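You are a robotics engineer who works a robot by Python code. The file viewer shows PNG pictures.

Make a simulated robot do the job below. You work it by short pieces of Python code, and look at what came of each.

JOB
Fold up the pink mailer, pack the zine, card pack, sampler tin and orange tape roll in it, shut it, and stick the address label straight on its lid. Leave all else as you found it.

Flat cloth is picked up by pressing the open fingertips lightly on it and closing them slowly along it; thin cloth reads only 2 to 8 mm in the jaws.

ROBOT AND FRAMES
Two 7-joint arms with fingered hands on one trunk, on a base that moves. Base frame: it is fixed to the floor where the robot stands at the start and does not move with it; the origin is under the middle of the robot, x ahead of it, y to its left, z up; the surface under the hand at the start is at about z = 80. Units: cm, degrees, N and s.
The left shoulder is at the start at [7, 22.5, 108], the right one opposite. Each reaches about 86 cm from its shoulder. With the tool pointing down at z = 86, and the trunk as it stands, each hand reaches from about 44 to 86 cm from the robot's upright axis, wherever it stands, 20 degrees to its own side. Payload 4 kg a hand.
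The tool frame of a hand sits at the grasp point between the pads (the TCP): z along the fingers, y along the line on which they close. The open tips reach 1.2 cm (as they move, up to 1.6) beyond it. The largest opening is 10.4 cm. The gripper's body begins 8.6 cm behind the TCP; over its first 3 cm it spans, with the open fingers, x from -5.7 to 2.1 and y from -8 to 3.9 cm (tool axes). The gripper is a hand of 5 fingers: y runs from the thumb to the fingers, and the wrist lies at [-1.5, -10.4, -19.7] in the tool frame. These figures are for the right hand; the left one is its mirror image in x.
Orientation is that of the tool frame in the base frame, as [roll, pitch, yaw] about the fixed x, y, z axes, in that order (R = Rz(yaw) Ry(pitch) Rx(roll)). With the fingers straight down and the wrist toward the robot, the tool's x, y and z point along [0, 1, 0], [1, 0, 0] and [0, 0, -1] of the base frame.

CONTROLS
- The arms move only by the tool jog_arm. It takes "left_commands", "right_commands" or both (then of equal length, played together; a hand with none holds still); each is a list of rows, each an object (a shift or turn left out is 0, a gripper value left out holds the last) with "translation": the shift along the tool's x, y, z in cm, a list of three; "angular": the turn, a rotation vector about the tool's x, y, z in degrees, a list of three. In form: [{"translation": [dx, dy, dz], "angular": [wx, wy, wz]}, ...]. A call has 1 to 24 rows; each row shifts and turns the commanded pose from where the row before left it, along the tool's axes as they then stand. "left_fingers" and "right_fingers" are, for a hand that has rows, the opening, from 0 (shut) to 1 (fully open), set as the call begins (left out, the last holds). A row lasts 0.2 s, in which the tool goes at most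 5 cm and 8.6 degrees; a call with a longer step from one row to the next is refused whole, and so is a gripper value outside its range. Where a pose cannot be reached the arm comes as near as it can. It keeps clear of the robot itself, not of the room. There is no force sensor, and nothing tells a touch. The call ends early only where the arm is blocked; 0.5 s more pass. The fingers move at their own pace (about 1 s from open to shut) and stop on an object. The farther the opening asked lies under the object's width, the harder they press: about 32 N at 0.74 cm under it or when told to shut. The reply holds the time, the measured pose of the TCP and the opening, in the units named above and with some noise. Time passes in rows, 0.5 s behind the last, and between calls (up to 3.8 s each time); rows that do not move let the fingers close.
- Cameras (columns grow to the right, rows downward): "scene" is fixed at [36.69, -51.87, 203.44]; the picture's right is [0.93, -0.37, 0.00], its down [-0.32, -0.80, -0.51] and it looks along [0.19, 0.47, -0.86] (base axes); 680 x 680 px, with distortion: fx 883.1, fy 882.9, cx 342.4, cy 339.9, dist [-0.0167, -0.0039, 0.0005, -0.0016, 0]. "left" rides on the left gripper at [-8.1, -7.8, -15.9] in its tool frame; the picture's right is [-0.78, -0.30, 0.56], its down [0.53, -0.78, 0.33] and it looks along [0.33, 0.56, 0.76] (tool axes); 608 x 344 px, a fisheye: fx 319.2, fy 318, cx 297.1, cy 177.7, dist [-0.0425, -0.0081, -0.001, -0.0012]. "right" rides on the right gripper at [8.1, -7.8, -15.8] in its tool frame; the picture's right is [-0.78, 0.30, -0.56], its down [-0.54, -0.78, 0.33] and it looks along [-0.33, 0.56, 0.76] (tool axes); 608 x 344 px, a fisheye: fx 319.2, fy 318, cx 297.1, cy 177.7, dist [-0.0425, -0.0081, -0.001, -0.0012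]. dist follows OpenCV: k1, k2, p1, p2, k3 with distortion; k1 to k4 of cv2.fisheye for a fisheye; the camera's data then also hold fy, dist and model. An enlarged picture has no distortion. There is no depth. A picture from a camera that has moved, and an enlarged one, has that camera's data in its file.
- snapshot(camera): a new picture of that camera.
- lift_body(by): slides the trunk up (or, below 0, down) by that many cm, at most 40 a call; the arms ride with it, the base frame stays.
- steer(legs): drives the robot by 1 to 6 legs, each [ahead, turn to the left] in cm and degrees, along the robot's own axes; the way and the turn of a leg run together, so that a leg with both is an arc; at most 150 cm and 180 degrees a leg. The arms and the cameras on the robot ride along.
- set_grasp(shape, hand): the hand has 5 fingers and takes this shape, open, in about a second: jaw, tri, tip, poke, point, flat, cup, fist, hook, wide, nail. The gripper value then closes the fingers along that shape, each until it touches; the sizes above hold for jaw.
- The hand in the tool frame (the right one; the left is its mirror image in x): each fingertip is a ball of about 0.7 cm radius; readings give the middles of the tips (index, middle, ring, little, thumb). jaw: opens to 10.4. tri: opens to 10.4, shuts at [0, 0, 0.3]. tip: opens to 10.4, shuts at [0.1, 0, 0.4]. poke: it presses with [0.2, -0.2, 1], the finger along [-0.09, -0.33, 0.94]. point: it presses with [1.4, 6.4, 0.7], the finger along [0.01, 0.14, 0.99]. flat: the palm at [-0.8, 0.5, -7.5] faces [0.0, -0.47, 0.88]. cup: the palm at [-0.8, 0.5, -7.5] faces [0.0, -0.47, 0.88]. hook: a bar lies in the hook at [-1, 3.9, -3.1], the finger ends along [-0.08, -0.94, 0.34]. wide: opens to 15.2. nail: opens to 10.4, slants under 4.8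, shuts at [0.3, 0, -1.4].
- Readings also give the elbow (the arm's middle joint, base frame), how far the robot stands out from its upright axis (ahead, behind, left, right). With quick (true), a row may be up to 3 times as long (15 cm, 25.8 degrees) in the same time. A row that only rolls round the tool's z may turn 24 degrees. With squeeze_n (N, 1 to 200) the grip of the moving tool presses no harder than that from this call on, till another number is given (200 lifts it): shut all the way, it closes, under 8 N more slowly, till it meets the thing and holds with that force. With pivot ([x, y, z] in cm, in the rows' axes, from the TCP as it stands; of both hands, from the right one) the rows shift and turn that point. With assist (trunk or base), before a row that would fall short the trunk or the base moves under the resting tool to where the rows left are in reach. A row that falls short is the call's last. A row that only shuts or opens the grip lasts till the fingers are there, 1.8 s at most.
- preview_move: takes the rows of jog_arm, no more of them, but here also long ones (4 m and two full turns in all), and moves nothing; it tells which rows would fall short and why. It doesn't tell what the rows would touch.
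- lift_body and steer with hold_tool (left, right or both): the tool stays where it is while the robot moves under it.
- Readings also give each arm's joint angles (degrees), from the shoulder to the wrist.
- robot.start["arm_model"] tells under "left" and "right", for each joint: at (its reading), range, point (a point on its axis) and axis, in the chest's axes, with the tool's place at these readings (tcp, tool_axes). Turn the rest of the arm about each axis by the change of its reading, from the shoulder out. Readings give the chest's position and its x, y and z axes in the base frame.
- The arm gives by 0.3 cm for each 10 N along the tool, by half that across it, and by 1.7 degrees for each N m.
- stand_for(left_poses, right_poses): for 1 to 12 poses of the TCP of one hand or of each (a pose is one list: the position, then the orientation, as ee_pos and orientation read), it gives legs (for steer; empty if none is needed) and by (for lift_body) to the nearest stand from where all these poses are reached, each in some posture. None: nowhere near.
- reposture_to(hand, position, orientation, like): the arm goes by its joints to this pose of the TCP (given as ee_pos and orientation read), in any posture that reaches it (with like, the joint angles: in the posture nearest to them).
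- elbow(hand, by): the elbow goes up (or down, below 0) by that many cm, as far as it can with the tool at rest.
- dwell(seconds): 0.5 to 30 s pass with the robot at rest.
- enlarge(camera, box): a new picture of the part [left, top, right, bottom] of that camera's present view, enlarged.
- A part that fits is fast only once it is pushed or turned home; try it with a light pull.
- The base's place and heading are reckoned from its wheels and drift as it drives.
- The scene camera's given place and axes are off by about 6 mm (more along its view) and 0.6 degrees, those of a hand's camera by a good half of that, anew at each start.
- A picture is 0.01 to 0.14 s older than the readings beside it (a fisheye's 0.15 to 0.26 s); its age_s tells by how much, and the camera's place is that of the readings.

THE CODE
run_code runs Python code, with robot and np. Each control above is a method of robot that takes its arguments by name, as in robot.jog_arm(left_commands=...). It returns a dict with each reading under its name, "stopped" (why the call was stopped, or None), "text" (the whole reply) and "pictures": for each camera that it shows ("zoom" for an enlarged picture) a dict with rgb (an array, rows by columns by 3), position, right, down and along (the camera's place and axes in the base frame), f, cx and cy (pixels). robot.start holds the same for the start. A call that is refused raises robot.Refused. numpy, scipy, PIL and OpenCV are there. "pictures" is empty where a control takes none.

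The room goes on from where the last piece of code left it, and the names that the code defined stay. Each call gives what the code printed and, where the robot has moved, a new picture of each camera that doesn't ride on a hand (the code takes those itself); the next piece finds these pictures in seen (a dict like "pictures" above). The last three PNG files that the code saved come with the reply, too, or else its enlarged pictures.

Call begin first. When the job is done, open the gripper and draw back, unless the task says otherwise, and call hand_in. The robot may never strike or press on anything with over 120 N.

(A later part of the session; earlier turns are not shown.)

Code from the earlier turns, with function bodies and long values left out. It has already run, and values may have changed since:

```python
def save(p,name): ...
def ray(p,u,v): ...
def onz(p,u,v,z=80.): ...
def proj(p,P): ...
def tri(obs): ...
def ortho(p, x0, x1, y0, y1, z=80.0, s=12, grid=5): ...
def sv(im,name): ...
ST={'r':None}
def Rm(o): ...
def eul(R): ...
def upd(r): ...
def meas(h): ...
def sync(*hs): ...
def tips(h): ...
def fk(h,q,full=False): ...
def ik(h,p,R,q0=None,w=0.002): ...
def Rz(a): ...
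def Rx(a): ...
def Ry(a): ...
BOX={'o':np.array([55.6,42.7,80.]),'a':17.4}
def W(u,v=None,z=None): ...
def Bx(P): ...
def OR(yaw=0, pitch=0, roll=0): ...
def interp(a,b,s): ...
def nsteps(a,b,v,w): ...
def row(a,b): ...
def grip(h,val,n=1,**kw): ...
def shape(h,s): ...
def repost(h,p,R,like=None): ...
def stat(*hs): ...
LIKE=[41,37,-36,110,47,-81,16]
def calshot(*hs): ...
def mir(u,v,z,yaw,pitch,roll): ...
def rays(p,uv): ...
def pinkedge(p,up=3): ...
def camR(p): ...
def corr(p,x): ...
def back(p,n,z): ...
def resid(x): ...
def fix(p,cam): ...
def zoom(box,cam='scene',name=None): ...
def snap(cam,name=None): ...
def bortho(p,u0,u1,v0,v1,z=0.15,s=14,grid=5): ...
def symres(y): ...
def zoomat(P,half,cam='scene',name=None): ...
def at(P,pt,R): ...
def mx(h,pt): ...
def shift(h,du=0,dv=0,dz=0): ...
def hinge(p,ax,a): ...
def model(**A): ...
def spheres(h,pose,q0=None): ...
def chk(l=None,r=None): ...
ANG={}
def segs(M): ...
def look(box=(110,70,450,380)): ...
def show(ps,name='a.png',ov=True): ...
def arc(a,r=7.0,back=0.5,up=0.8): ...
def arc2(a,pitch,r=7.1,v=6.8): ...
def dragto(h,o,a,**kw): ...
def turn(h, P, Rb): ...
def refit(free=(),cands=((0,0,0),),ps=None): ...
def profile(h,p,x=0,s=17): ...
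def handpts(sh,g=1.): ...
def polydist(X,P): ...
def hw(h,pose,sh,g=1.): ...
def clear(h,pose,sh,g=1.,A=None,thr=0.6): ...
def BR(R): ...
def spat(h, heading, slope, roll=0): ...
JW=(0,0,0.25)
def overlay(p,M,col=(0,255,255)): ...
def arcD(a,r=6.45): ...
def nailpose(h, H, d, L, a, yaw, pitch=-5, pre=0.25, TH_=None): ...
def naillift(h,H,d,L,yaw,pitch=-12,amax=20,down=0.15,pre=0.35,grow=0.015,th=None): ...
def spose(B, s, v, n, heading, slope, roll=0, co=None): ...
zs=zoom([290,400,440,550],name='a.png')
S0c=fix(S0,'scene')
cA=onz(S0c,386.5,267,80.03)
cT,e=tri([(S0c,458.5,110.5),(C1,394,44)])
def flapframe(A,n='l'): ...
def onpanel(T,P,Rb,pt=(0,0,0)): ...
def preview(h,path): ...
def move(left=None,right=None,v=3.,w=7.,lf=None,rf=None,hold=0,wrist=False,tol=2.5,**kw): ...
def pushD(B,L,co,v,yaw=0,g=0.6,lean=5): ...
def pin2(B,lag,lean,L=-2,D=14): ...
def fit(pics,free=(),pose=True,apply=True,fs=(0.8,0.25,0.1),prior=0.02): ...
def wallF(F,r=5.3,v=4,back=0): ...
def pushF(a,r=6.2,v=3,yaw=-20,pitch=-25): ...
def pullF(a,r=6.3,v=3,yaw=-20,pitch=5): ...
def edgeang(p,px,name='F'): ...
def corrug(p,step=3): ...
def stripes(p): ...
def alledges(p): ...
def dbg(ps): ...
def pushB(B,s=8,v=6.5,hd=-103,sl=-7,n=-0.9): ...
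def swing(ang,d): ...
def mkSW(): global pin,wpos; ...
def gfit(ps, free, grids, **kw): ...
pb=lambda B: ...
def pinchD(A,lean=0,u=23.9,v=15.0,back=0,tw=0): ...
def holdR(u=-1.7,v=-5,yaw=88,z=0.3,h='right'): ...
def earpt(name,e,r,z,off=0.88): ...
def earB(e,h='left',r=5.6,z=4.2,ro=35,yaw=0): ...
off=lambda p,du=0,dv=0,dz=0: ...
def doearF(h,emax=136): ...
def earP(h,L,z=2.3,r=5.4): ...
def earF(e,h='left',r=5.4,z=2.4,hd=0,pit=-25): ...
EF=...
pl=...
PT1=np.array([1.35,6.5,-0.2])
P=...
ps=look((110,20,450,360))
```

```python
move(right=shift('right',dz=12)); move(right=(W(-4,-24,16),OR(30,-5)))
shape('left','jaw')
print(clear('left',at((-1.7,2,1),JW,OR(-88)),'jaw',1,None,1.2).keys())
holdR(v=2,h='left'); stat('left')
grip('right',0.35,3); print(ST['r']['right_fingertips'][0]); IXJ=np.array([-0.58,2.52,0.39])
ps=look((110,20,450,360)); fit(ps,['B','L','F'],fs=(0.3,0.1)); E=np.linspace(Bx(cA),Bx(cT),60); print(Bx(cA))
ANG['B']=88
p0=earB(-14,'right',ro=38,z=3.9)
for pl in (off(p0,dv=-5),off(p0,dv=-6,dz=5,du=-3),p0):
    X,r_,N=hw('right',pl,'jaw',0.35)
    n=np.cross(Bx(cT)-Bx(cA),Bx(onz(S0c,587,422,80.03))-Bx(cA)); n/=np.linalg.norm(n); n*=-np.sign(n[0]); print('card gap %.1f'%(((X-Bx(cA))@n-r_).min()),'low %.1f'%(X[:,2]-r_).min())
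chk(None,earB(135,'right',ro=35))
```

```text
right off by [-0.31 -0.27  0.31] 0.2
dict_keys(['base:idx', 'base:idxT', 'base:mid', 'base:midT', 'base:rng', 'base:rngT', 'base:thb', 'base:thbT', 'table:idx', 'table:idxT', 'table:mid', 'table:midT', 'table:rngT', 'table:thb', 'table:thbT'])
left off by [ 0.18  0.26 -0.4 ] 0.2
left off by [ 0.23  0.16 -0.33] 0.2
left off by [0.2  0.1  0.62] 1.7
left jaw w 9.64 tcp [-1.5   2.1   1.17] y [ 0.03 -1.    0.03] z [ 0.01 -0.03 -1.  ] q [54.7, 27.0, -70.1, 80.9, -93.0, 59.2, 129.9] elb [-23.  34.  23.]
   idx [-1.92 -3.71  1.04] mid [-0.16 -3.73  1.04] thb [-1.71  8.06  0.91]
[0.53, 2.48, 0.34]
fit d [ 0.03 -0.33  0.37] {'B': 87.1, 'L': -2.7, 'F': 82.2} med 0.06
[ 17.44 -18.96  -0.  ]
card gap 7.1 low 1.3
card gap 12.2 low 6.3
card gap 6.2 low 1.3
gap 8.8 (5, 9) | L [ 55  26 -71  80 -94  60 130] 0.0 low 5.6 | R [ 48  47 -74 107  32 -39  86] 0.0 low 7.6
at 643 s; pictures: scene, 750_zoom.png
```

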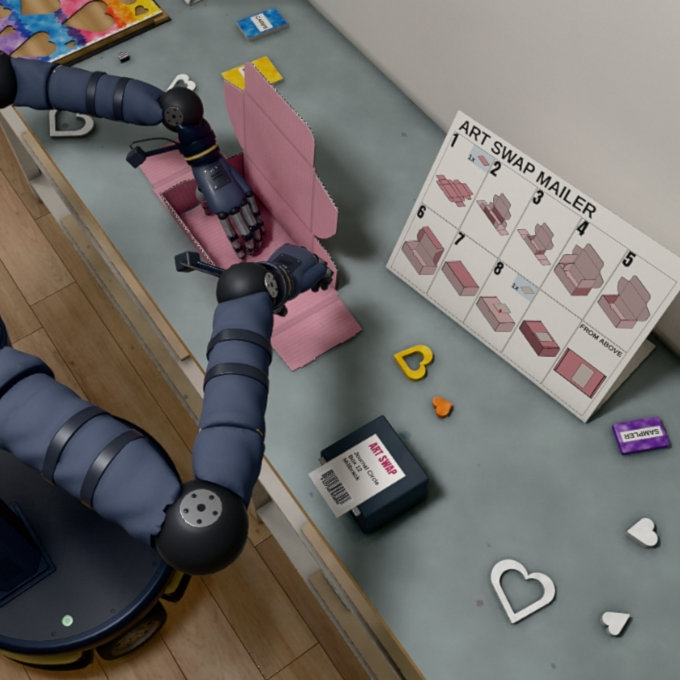

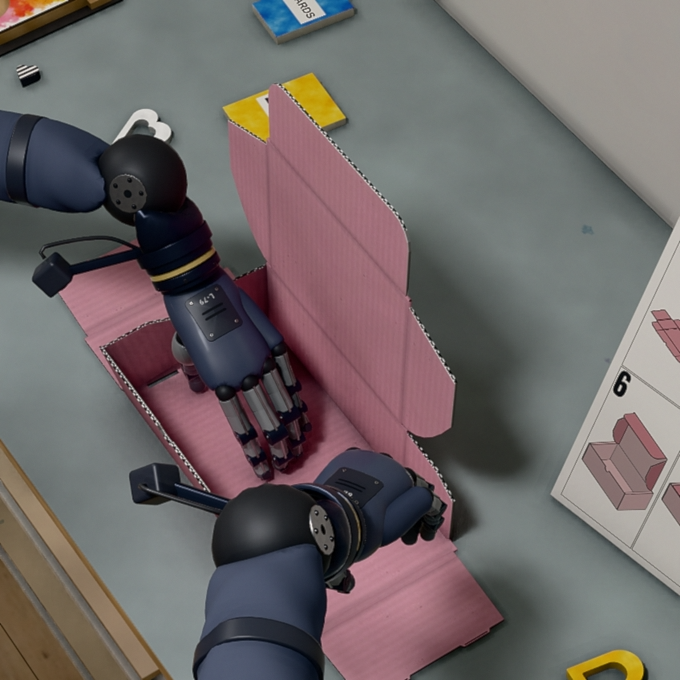

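```python
upd(robot.dwell(seconds=0.5)); sync('right')
move(right=[off(p0,dv=-7,dz=6,du=-2),off(p0,dv=-5),p0],v=2)
move(right=[earB(e,'right',ro=ro,z=3.9) for e,ro in ((0,38),(15,38),(30,37),(45,35))],v=0.7,hold=1); stat('right')
ps=look((110,20,450,360)); gfit(ps,['B','Br'],[range(84,96,2),range(0,60,5)]); show(ps)
```

```text
right jaw w 3.59 tcp [  1.79 -16.59   4.12] y [ 1.   -0.    0.01] z [ 0.01  0.57 -0.82] q [53.7, 57.8, -81.0, 104.1, 42.5, -27.3, 78.9] elb [-29. -51.  29.]
   idx [  4.24 -15.96   4.13] mid [  4.22 -17.34   3.2 ] thb [ -0.86 -16.42   3.87]
fit d [-0.07 -0.04 -0.26] {'B': 93.9, 'Br': 38.2} med 0.07
at 652 s; pictures: scene, a.png
```

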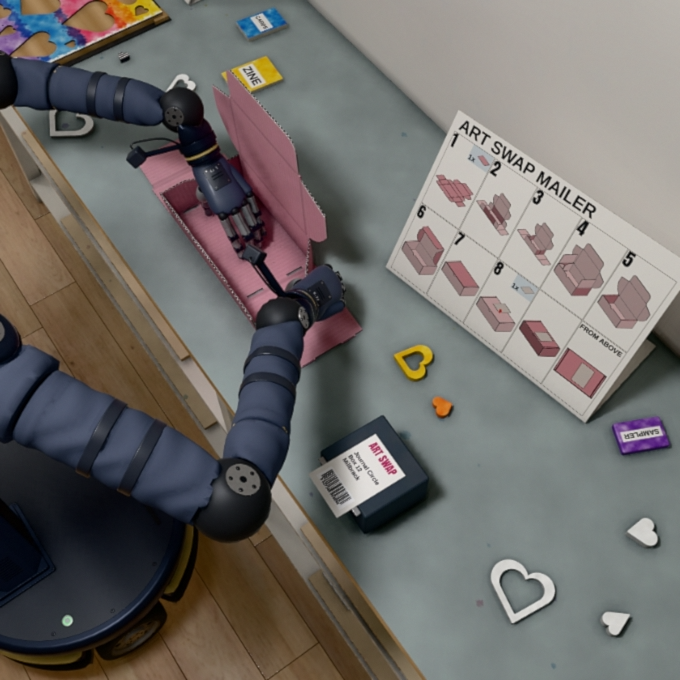

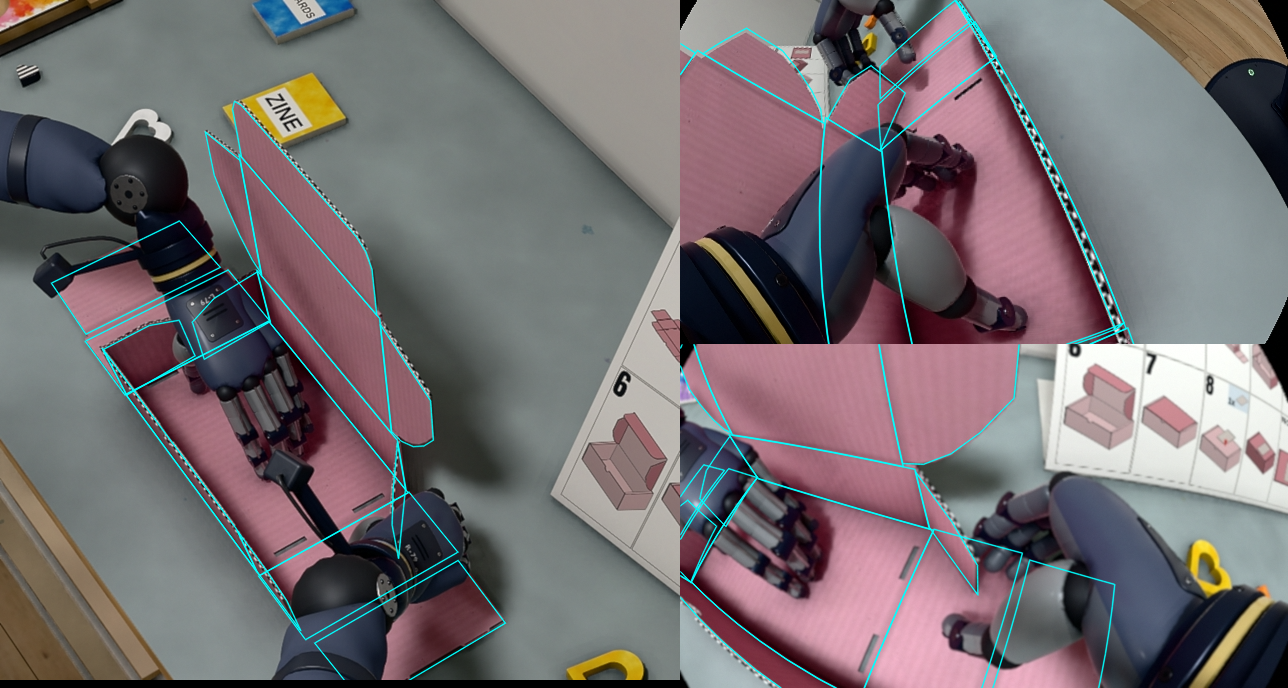

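```python
ANG['B']=90
move(right=[earB(e,'right',ro=ro,z=4.1) for e,ro in ((60,32),(75,30),(90,30),(105,30),(120,32),(136,35))],v=0.7,hold=2); stat('right')
move(right=[earB(e,'right',ro=32) for e in (120,100,82)],v=1); move(right=shift('right',dv=-6,dz=8,du=-3),hold=1)
ps=look((110,20,450,360)); gfit(ps,['B','Br'],[range(84,96,2),range(70,115,5)]); show(ps)
shape('right','point'); print(ST['r']['right_fingertips'][0])
```

```text
right jaw w 3.8 tcp [ 0.57 -8.63  4.08] y [ 1.   -0.01  0.  ] z [ 0.01  0.57 -0.82] q [51.0, 48.1, -78.6, 107.1, 29.1, -38.0, 91.2] elb [-26. -47.  25.]
   idx [ 3.05 -7.91  4.09] mid [ 3.   -9.38  3.15] thb [-2.07 -8.45  3.84]
fit d [0.03 0.06 0.08] {'B': 86.8, 'Br': 92.1} med 0.07
[1.44, 6.55, -0.2]
at 665 s; pictures: scene, a.png
```

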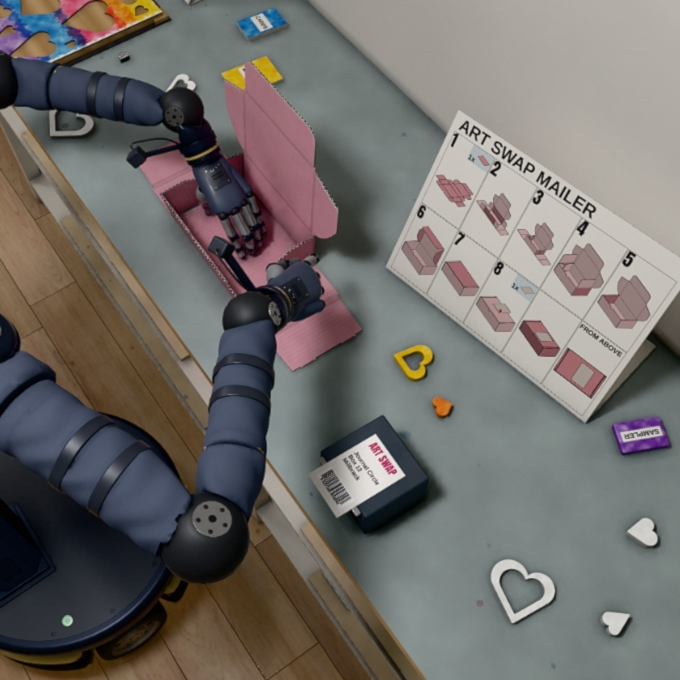

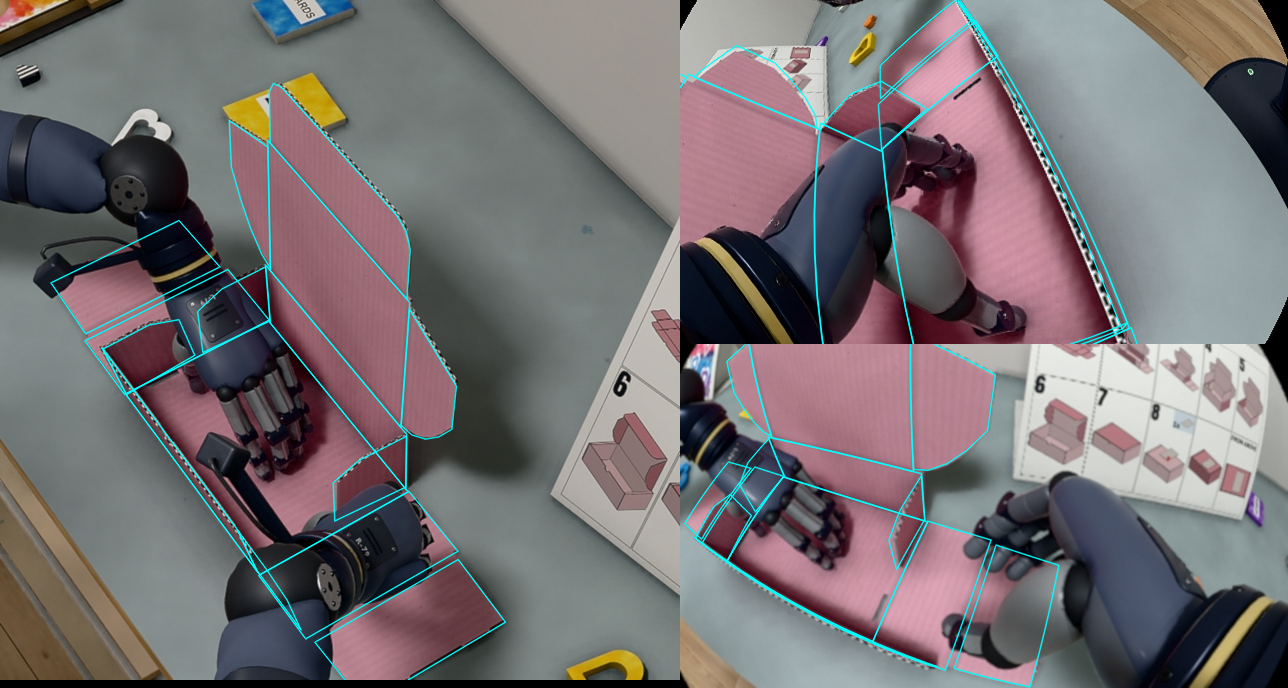

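```python
DISP=np.array([onz(zs,u_,v_,87.8) for u_,v_ in ((138,232),(420,68),(630,352),(335,532),(213,532),(82,336))]); print(Bx(DISP))
def dispgap(h,pl,sh,g=1):
    S,q,e=spheres(h,pl); X,r_,N=hw(h,pl,sh,g); X=np.vstack([X,Bx(S[:,:3])]); r_=np.r_[r_,S[:,3]]
    P=Bx(DISP); P[:,2]=8.4; P=P[::-1] if np.cross(P[1]-P[0],P[2]-P[0])[2]<0 else P
    Xc=X.copy(); Xc[:,2]=np.maximum(Xc[:,2],8.4); return round(float((polydist(Xc,P[[0,1,2,3,4,5]])-r_).min()),1)
PT1=np.array([1.42,6.5,-0.2]); ANG['F']=82
P=[earF(e,'right',hd=hd,z=z,pit=-22) for e,hd,z in EF[:5]]
ANG['F']=85
P2=[earF(e,'right',hd=hd,z=z,pit=pit) for e,hd,z,pit in ((55,62,2.1,-22),(70,70,2.2,-22),(85,78,2.6,-20),(100,85,3.4,-18),(115,88,4.2,-15),(128,88,4.8,-10),(137,88,5.0,-8))]
print([dispgap('right',p,'point') for p in P+P2]); chk(None,P2[-1])
sync('right'); move(right=[off(P[0],du=1,dv=-2,dz=9),P[0]],v=2.5); move(right=P[1:5],v=0.6,w=5,hold=1); stat('right')
ps=look((110,20,450,360)); gfit(ps,['F','Fr'],[range(76,98,3),range(0,60,5)]); show(ps)
```

```text
[[-12.34 -43.85   7.77]
 [ -1.69 -44.26   7.77]
 [ -2.   -55.85   7.77]
 [-12.86 -55.4    7.77]
 [-15.9  -53.31   7.77]
 [-15.71 -45.77   7.77]]
[16.3, 14.6, 12.0, 8.8, 5.8, 4.9, 5.2, 7.1, 9.6, 12.6, 10.7, 11.6]
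gap 11.1 (5, 5) | L [ 55  26 -71  80 -94  60 131] 0.0 low 5.6 | R [ 48  46 -60  91 100 -60 -59] 0.0 low 8.8
right point w 9.59 tcp [ -6.72 -21.31   0.13] y [0.53 0.76 0.37] z [ 0.22  0.31 -0.93] q [48.6, 69.4, -89.5, 107.1, -29.6, 5.6, 88.1] elb [-34. -54.  31.]
   idx [ -4.6  -15.79   2.54] mid [ -7.48 -24.18   5.21] thb [ -7.17 -18.74   3.76]
fit d [0.05 0.08 0.15] {'F': 89.4, 'Fr': 43.2} med 0.07
at 674 s; pictures: scene, a.png
```

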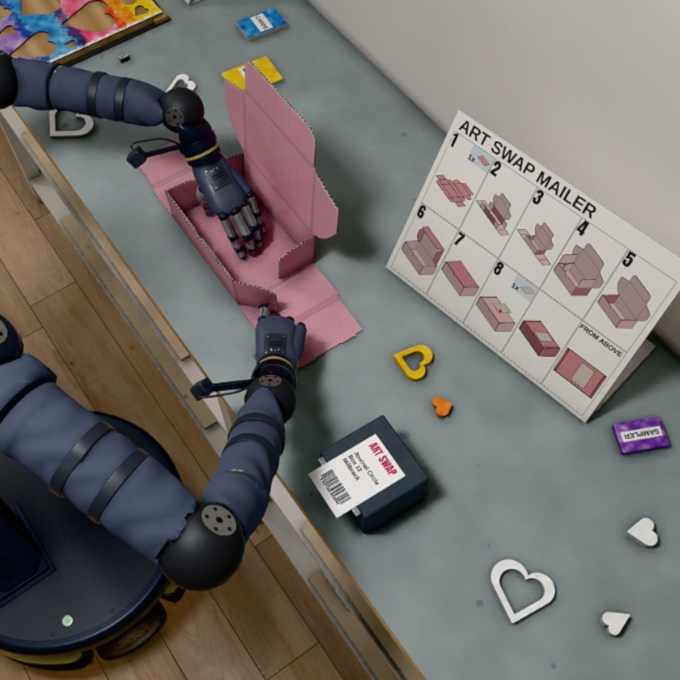

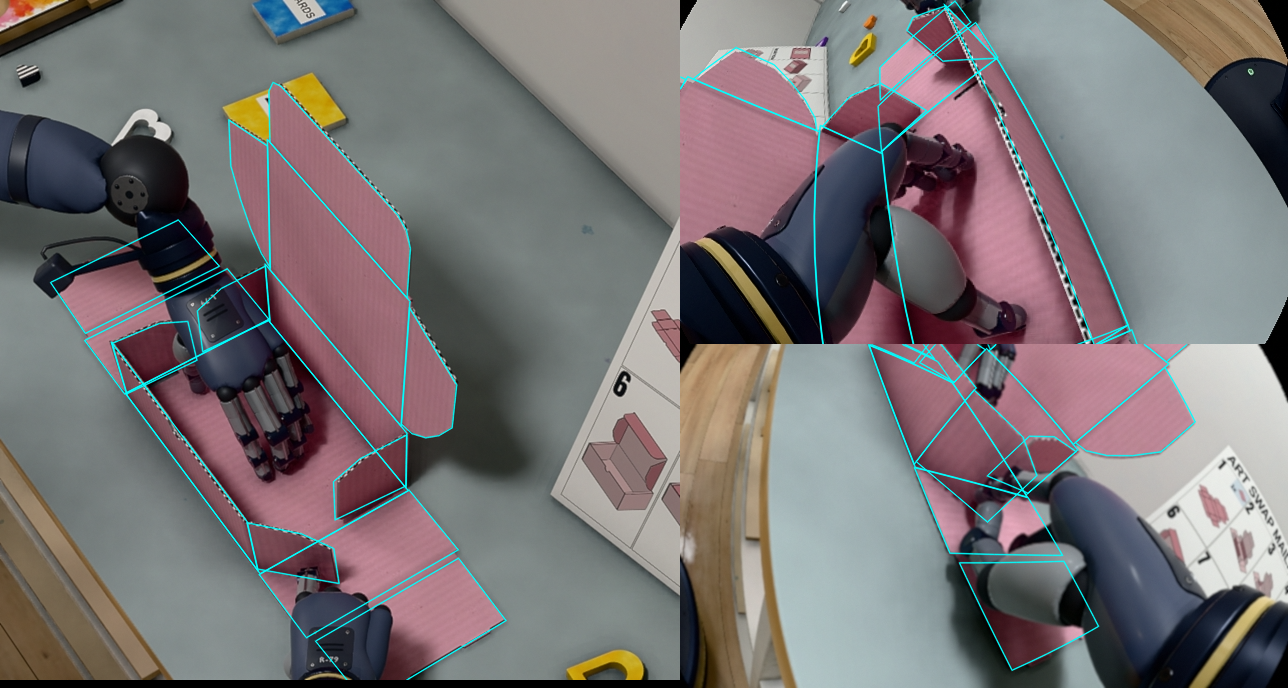

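```python
move(right=P2,v=0.6,w=5,hold=2); stat('right')
move(right=[P2[5],P2[4],P2[3],P2[2],P2[1]],v=1); move(right=shift('right',dv=-3,dz=9),hold=1)
ps=look((110,20,450,360)); gfit(ps,['F','Fr'],[range(76,98,3),range(70,115,5)])
R_=OR(35,-20); pf=lambda u,z=6.2:at((u,-5,z),PT1,R_)
print(clear('right',pf(-8.1),'point',1,dict(ANG,F=92),0.4)); chk(None,pf(-8.1))
move(right=[at((-12,-14,11),PT1,R_),pf(-11)],v=2.5); move(right=pf(-7.95),v=0.4,hold=2); stat('right'); move(right=pf(-10.5),v=0.5); move(right=[at((-12,-14,12),PT1,R_),at((-4,-20,12),PT1,OR(50,-15))],hold=1)
ps=look((110,20,450,360)); gfit(ps,['F'],[range(76,98,2)]); fit(ps,['B','L','Bl','Br','F','Fl','Fr'],fs=(0.3,0.1)); show(ps)
```

```text
right point w 9.61 tcp [ -2.48 -14.45   4.35] y [0.04 0.99 0.14] z [ 0.01  0.14 -0.99] q [76.1, 49.1, -101.7, 91.1, -55.0, 40.2, 111.6] elb [-22. -47.  34.]
   idx [-3.53 -8.1   5.33] mid [ -1.5  -15.96   9.95] thb [ -4.2  -11.7    7.43]
fit d [-0.03 -0.05  0.  ] {'F': 82.1, 'Fr': 95.5} med 0.05
{'F:idx': 0.3, 'F:idxT': 0.1, 'F:lit': 0.3, 'Fr:lit': 0.4}
gap 12.4 (5, 5) | L [ 55  26 -71  80 -94  60 131] 0.0 low 5.6 | R [  56   55 -103  131  -13  -50   82] 0.0 low 7.2
right point w 9.61 tcp [-12.18  -9.54   3.79] y [0.77 0.54 0.34] z [ 0.28  0.2  -0.94] q [58.9, 54.6, -106.1, 131.6, -13.1, -50.8, 84.5] elb [-27. -50.  29.]
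   idx [-8.12 -5.03  5.87] mid [-13.74 -11.88   8.96] thb [-11.63  -6.9    7.36]
Traceback (most recent call last):
  File "code107", line 7, in <module>
    move(right=[at((-12,-14,11),PT1,R_),pf(-11)],v=2.5); move(right=pf(-7.95),v=0.4,hold=2); stat('right'); move(right=pf(-10.5),v=0.5); move(right=[at((-12,-14,12),PT1,R_),at((-4,-20,12),PT1,OR(50,-15))],hold=1)
                                                                                                                                         ~~~~^^^^^^^^^^^^^^^^^^^^^^^^^^^^^^^^^^^^^^^^^^^^^^^^^^^^^^^^^^^^^^^^^^^^^^^
  File "code56", line 20, in move
    if 'every row is in reach' not in pv['text']: raise RuntimeError(pv['text'])
                                                  ^^^^^^^^^^^^^^^^^^^^^^^^^^^^^^
RuntimeError: right hand would fall short: row 4 (row 4: joint 4 at its end (1 is at the shoulder); short by 0.9 cm and 0.0 degrees; another posture of the arm reaches the last pose; with assist the robot looks for a place from which the rows are in reach)
right fingertips at the last pose, as now bent (base frame): [[54.7, 18.9, 91.8], [53.0, 10.6, 95.6], [54.1, 9.5, 96.0], [55.1, 9.0, 96.4], [52.6, 15.9, 93.6]]
at 696 s; pictures: scene, 789_zoom.png
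```

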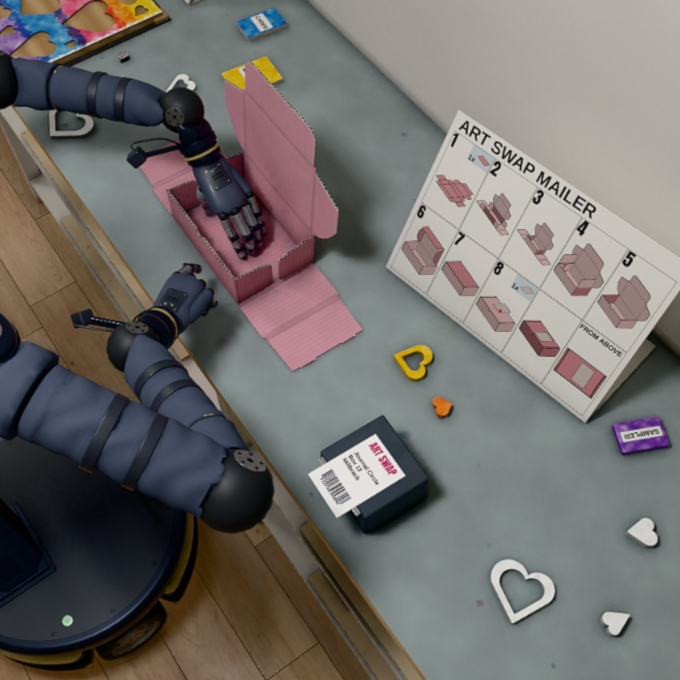

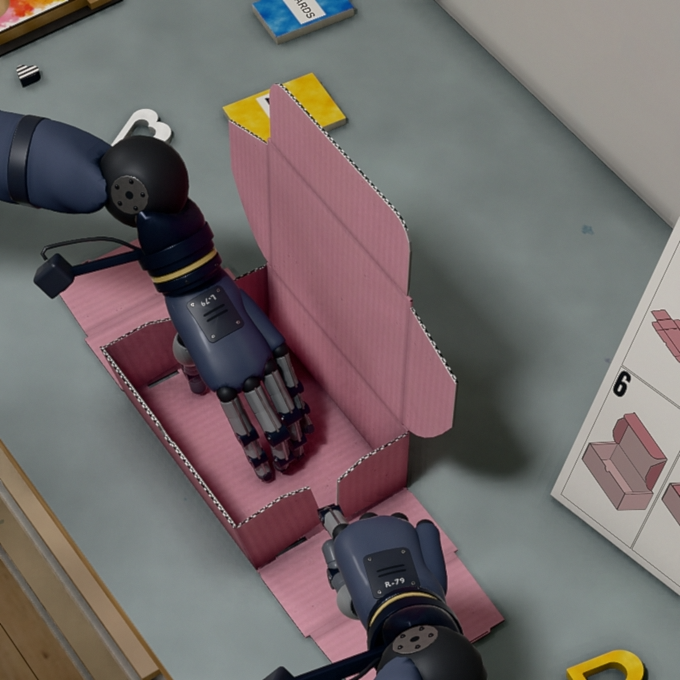

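```python
move(right=[at((-10.5,-17,7),PT1,OR(45,-18)),at((-3,-22,10),PT1,OR(60,-12))],hold=1)
ps=look((110,20,450,360)); gfit(ps,['F'],[range(76,98,2)]); fit(ps,['B','L','Bl','Br','F','Fl','Fr'],fs=(0.3,0.1)); show(ps)
pz=zoomat(W(0,-10,4),45,name='b.png')
```

```text
fit d [ 0.02 -0.02 -0.03] {'F': 92.3} med 0.06
fit d [ 0.01  0.03 -0.01] {'B': 86.8, 'L': -2.6, 'Bl': 90.4, 'Br': 91.2, 'F': 92.2, 'Fl': 87.0, 'Fr': 95.1} med 0.05
at 705 s; pictures: scene, a.png, b.png
```

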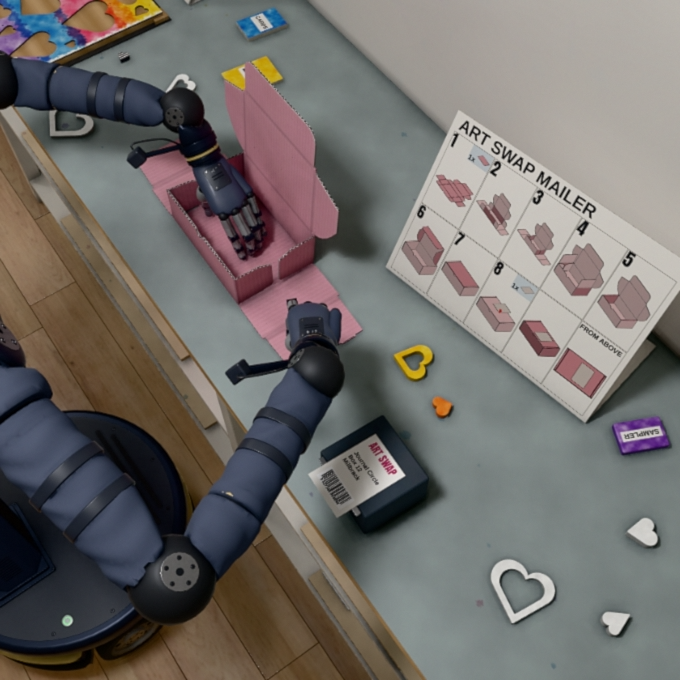

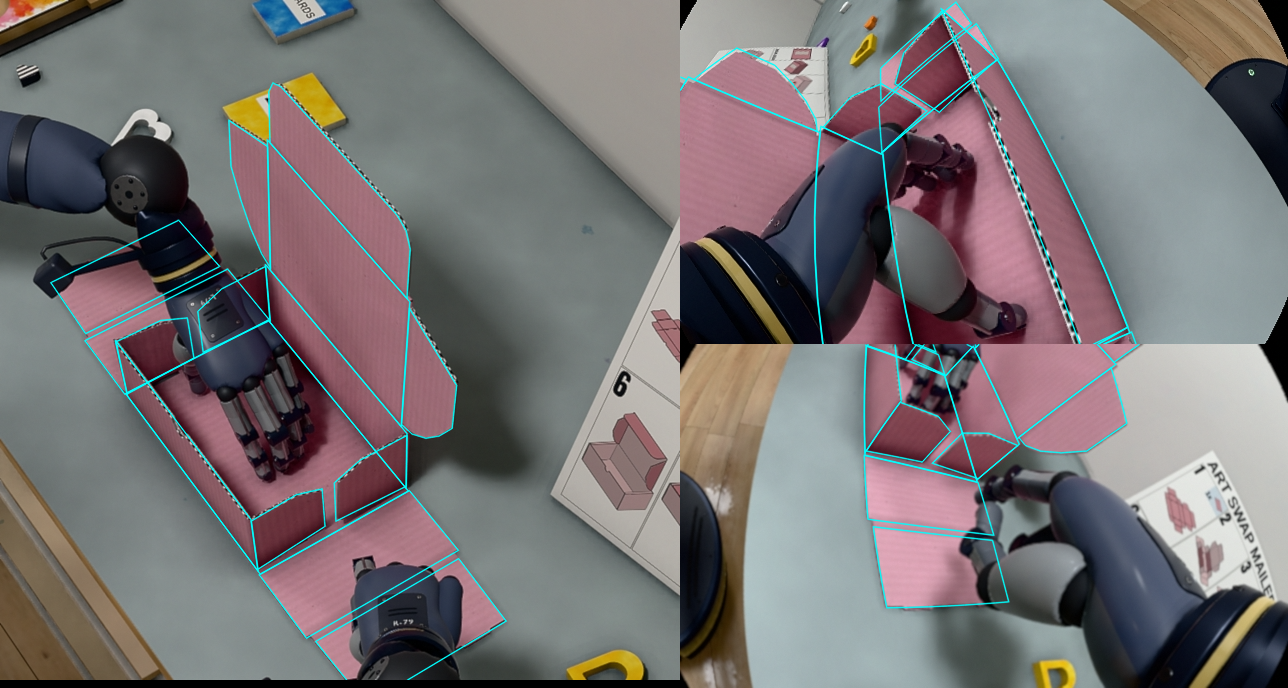

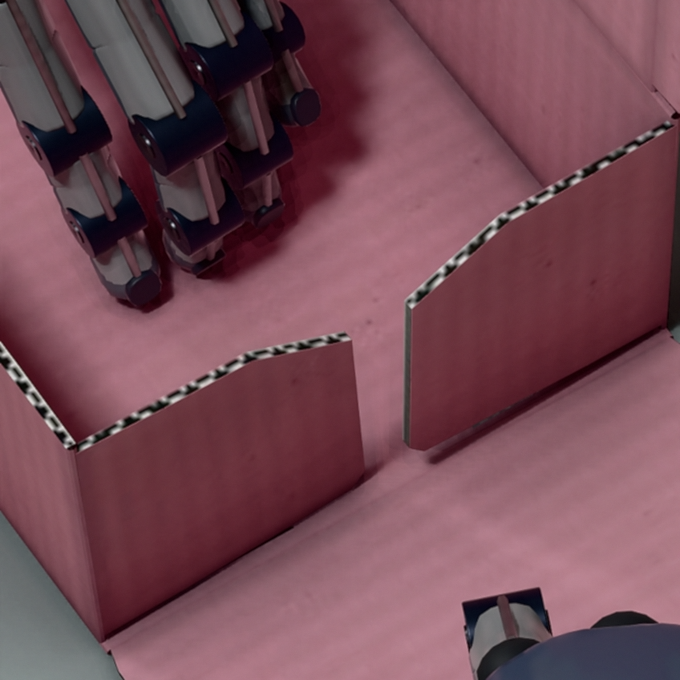

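```python
move(left=shift('left',dz=2.2),v=1); grip('left',0.7,3); sync('left')
print(ST['r']['left_fingertips'])
Rl=OR(-88,0)
move(left=at((-1.5,4.4,2),JW,Rl),hold=1); move(left=at((-1.5,4.4,0.3),JW,Rl),v=0.5); stat('left')
Rp=OR(25,0); print(clear('right',at((-6.9,-6,6.3),PT1,Rp),'point',1,dict(ANG,F=88),0.4)); chk(None,at((-6.9,-6,6.3),PT1,Rp))
move(right=[at((-4.5,-7,12),PT1,Rp),at((-5,-6,6.3),PT1,Rp)],v=2); move(right=at((-6.85,-6,6.3),PT1,Rp),v=0.3,hold=1); stat('right'); move(right=at((-5,-6,6.4),PT1,Rp),v=0.5)
move(right=[at((-4.5,-7,12),PT1,Rp),at((-1,-22,12),PT1,OR(80,-10))],hold=1)
shape('right','nail'); grip('right',0.45,5); THR=np.array(ST['r']['right_fingertips'][4]); print(THR); sync('right')
ps=look((110,20,450,360)); gfit(ps,['F'],[range(80,98,2)]); fit(ps,['B','L','Bl','Br','F','Fl','Fr'],fs=(0.3,0.1)); show(ps)
pl=nailpose('right',(0,-19.5),(0,1),7.65,0,85,-12,-1.2,THR); print(dispgap('right',pl,'nail')); chk(None,pl)
```

```text
left off by [ 0.07  0.22 -0.41] 0.4
[[-0.61, 4.26, 0.45], [1.1, 4.38, 0.4], [2.79, 4.38, -0.02], [4.32, 4.56, -1.41], [0.0, -4.37, 0.25]]
left off by [ 0.02 -0.15  0.87] 0.3
left jaw w 7.28 tcp [-1.48  4.25  1.42] y [ 0.03 -1.    0.  ] z [ 0. -0. -1.] q [55.0, 28.9, -69.7, 81.2, -92.1, 60.9, 129.2] elb [-23.  36.  23.]
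   idx [-1.94 -0.03  0.98] mid [-0.27  0.11  1.15] thb [-1.62  8.62  1.15]
{'F:idx': -0.4, 'F:idxT': -0.3}
gap 12.0 (5, 5) | L [ 55  28 -70  80 -92  61 129] 0.0 low 5.6 | R [ 14  29 -38 132  17 -88  29] 0.0 low 7.0
right point w 0.0 tcp [-12.13 -10.11   6.14] y [0.91 0.42 0.  ] z [ 0. -0. -1.] q [26.4, 38.7, -52.7, 131.8, 21.2, -82.9, 43.4] elb [-32. -43.  17.]
   idx [-7.04 -6.14  6.13] mid [-12.33 -11.33  11.89] thb [-10.13  -7.14   8.82]
[ 0.1  -3.22 -1.52]
fit d [-0.01  0.04 -0.1 ] {'F': 84.7} med 0.07
fit d [ 0.    0.05 -0.03] {'B': 87.1, 'L': -3.0, 'Bl': 102.3, 'Br': 90.2, 'F': 84.7, 'Fl': 89.9, 'Fr': 93.8} med 0.06
4.8
gap 24.4 (5, 5) | L [ 54  28 -70  80 -92  60 129] 0.0 low 5.6 | R [ 35  44 -38  72 102 -72 -80] 0.0 low 4.0
at 724 s; pictures: scene, a.png
```

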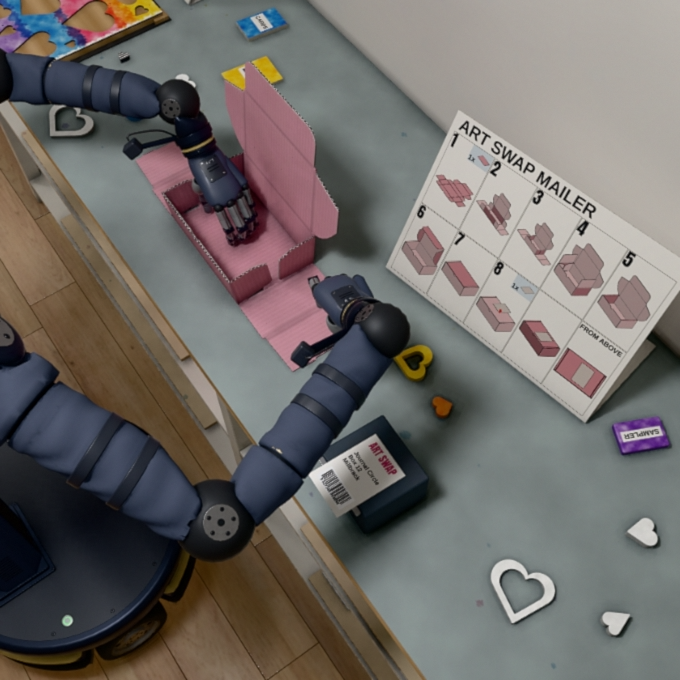

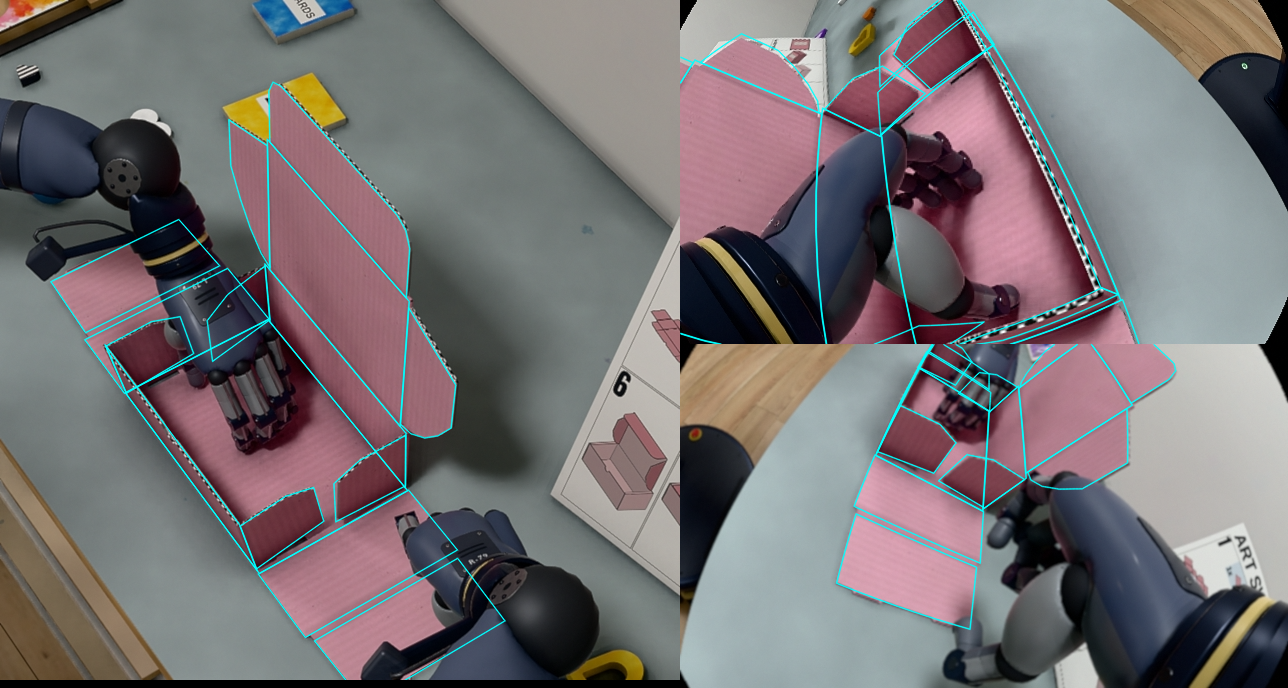

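```python
import inspect
ANG['Bl']=90
print(BOX, ANG)
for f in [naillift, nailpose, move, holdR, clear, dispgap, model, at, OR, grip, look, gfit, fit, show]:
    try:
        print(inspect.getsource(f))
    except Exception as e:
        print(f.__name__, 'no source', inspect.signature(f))
```

```text
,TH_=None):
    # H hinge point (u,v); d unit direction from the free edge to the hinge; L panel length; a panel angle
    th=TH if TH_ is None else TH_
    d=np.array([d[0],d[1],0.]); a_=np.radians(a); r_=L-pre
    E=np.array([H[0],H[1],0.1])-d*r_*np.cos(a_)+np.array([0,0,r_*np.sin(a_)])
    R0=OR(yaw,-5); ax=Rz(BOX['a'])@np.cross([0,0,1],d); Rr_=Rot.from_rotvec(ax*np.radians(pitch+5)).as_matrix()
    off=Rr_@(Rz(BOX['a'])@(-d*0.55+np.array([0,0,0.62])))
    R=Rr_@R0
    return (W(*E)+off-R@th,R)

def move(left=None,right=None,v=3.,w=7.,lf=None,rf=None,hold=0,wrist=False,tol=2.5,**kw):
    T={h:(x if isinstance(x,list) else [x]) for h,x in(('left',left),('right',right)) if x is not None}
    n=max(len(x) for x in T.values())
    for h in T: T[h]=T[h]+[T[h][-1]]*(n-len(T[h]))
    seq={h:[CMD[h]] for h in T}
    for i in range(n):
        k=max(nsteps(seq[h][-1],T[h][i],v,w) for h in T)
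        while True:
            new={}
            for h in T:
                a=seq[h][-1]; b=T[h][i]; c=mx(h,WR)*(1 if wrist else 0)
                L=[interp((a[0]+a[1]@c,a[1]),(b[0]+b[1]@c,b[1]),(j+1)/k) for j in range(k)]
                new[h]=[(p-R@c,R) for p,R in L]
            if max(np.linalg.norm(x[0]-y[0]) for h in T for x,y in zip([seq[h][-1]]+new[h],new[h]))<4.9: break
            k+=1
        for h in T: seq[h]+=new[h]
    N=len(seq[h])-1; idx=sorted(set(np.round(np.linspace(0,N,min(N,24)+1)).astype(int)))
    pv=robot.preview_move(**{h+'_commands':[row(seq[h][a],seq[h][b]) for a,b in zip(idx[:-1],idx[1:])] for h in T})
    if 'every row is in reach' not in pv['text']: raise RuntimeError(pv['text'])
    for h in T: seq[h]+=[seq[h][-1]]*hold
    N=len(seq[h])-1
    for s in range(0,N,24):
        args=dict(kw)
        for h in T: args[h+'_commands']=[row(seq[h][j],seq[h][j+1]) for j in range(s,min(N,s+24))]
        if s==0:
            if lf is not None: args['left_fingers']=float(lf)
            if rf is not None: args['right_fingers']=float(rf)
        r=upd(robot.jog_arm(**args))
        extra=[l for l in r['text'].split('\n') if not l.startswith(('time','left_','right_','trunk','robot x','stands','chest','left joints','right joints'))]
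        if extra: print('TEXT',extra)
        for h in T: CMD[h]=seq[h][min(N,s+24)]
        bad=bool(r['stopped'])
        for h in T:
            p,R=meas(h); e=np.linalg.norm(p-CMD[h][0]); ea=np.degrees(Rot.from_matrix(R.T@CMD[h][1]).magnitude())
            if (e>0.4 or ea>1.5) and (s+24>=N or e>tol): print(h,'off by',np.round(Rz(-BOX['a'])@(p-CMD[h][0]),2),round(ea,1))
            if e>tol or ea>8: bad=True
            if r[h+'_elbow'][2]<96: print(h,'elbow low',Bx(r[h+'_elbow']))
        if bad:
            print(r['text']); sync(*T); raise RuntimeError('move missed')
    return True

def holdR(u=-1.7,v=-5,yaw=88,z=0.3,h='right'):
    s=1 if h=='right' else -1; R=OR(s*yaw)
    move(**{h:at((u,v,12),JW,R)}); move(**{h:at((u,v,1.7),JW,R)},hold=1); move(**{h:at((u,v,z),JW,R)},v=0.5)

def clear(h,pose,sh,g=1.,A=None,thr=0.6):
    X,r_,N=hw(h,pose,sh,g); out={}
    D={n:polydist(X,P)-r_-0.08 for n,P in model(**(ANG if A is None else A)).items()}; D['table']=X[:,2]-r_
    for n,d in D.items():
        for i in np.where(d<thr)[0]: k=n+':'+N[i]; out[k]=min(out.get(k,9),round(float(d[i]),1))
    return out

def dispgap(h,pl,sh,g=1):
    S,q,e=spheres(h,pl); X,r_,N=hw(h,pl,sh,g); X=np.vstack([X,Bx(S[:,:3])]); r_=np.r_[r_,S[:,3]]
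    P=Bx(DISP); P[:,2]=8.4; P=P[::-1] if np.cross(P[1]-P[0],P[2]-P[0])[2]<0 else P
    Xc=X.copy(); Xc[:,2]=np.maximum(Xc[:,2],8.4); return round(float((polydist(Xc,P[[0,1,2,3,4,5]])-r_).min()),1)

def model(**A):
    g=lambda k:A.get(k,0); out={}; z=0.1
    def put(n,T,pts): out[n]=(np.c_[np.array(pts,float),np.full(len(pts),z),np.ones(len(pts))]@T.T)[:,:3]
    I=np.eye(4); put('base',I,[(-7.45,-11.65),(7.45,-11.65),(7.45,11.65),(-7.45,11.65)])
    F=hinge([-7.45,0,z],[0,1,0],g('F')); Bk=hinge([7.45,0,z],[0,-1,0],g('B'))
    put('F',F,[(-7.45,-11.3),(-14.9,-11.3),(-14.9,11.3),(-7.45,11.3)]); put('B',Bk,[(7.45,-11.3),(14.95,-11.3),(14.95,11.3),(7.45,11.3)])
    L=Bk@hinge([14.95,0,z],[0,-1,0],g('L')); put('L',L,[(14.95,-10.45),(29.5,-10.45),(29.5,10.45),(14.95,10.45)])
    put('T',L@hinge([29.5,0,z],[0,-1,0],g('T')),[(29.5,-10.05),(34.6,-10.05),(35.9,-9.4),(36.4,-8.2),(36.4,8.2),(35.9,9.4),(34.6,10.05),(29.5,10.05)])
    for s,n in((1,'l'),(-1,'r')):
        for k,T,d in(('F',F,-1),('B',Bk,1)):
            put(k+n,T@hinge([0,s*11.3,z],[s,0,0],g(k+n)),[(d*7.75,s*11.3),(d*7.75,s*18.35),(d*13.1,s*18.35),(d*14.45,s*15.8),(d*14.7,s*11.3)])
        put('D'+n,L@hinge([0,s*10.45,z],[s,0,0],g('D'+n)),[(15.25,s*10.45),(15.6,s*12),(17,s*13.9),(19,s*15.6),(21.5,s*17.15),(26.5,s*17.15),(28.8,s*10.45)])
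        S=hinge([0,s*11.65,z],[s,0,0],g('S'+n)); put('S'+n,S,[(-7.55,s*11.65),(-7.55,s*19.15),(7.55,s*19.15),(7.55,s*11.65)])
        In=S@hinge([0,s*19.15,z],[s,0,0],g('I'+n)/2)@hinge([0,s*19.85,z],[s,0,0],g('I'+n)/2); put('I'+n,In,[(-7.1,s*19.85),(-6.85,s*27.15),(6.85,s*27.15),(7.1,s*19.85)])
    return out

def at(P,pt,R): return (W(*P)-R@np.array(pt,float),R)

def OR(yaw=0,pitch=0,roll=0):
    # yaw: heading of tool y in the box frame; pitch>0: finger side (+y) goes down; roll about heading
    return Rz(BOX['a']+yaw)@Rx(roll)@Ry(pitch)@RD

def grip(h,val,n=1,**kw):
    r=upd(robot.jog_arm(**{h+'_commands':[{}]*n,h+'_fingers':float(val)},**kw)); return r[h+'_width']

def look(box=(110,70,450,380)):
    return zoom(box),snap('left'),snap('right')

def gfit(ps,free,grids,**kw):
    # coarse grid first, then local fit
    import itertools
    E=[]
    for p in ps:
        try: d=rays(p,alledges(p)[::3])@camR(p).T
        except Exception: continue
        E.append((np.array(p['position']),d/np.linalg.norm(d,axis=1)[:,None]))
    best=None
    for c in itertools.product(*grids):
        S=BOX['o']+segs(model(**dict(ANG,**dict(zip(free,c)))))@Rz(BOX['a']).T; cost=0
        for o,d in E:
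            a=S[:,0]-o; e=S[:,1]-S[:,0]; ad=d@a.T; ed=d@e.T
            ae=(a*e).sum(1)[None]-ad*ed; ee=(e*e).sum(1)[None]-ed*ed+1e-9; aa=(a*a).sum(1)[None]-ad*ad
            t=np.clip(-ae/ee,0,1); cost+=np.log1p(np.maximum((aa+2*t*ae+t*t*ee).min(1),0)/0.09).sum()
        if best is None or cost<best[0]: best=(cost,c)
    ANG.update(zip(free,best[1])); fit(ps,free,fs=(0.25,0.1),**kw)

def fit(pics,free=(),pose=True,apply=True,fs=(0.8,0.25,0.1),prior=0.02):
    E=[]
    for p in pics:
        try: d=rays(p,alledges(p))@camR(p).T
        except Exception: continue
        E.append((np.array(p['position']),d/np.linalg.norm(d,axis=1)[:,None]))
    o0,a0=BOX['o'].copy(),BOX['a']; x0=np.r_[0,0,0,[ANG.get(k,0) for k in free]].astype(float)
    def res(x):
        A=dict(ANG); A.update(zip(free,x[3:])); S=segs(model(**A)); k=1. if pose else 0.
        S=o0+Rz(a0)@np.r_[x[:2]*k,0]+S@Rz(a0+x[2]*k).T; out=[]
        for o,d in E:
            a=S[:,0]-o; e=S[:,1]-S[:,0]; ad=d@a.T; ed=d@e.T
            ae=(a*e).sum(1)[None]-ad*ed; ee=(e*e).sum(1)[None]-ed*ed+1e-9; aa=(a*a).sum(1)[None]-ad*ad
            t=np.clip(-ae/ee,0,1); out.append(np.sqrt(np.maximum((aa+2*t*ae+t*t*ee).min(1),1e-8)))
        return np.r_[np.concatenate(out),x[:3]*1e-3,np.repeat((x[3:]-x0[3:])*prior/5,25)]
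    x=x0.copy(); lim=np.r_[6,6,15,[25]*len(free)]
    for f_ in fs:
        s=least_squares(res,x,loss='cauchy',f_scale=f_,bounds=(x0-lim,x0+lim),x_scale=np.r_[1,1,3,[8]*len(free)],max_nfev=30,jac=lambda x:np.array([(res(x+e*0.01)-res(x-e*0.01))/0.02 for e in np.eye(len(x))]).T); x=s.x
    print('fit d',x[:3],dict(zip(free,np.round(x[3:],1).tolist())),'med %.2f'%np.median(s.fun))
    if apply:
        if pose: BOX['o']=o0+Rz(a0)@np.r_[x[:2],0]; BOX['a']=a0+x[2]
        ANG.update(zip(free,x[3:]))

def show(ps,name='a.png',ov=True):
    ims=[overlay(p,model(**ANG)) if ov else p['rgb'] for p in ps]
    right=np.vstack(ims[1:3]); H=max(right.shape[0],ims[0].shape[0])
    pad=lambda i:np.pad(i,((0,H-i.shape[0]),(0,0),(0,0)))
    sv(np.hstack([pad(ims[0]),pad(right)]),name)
at 724 s; pictures: none, as the robot has not moved
```

```python
print(BOX, ANG)
ps=look((110,20,450,360)); show(ps); show(ps,'b.png',ov=False); stat()
```

```text
{'o': array([54.61, 39.68, 80.03]), 'a': np.float64(11.85057399868586)} {'F': np.float64(84.7078415006325), 'Dl': np.float64(-1.7620269321292914), 'B': np.float64(87.08867408164394), 'L': np.float64(-3.0386238940794885), 'Fl': np.float64(89.9311298407164), 'Fr': np.float64(93.84824339351103), 'T': 0, 'Bl': 90, 'Br': np.float64(90.23074322998846)}
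left jaw w 6.81 tcp [-1.45  4.32  1.43] y [ 0.04 -1.    0.01] z [ 0.01 -0.01 -1.  ] q [55.0, 29.0, -69.6, 81.4, -92.2, 60.8, 129.3] elb [-24.  35.  24.]
   idx [-1.93  0.08  1.08] mid [-0.14  0.28  1.21] thb [-1.64  8.59  1.1 ]
right nail w 4.63 tcp [ -0.46 -28.6   10.62] y [0.17 0.97 0.17] z [ 0.03  0.17 -0.99] q [37.4, 55.3, -34.0, 87.4, 104.2, -74.5, -64.5] elb [-31. -51.  26.]
   idx [ -0.11 -25.94  12.52] mid [  0.25 -29.91  15.19] thb [ -1.14 -31.97  11.56]
at 724 s; pictures: a.png, b.png
```

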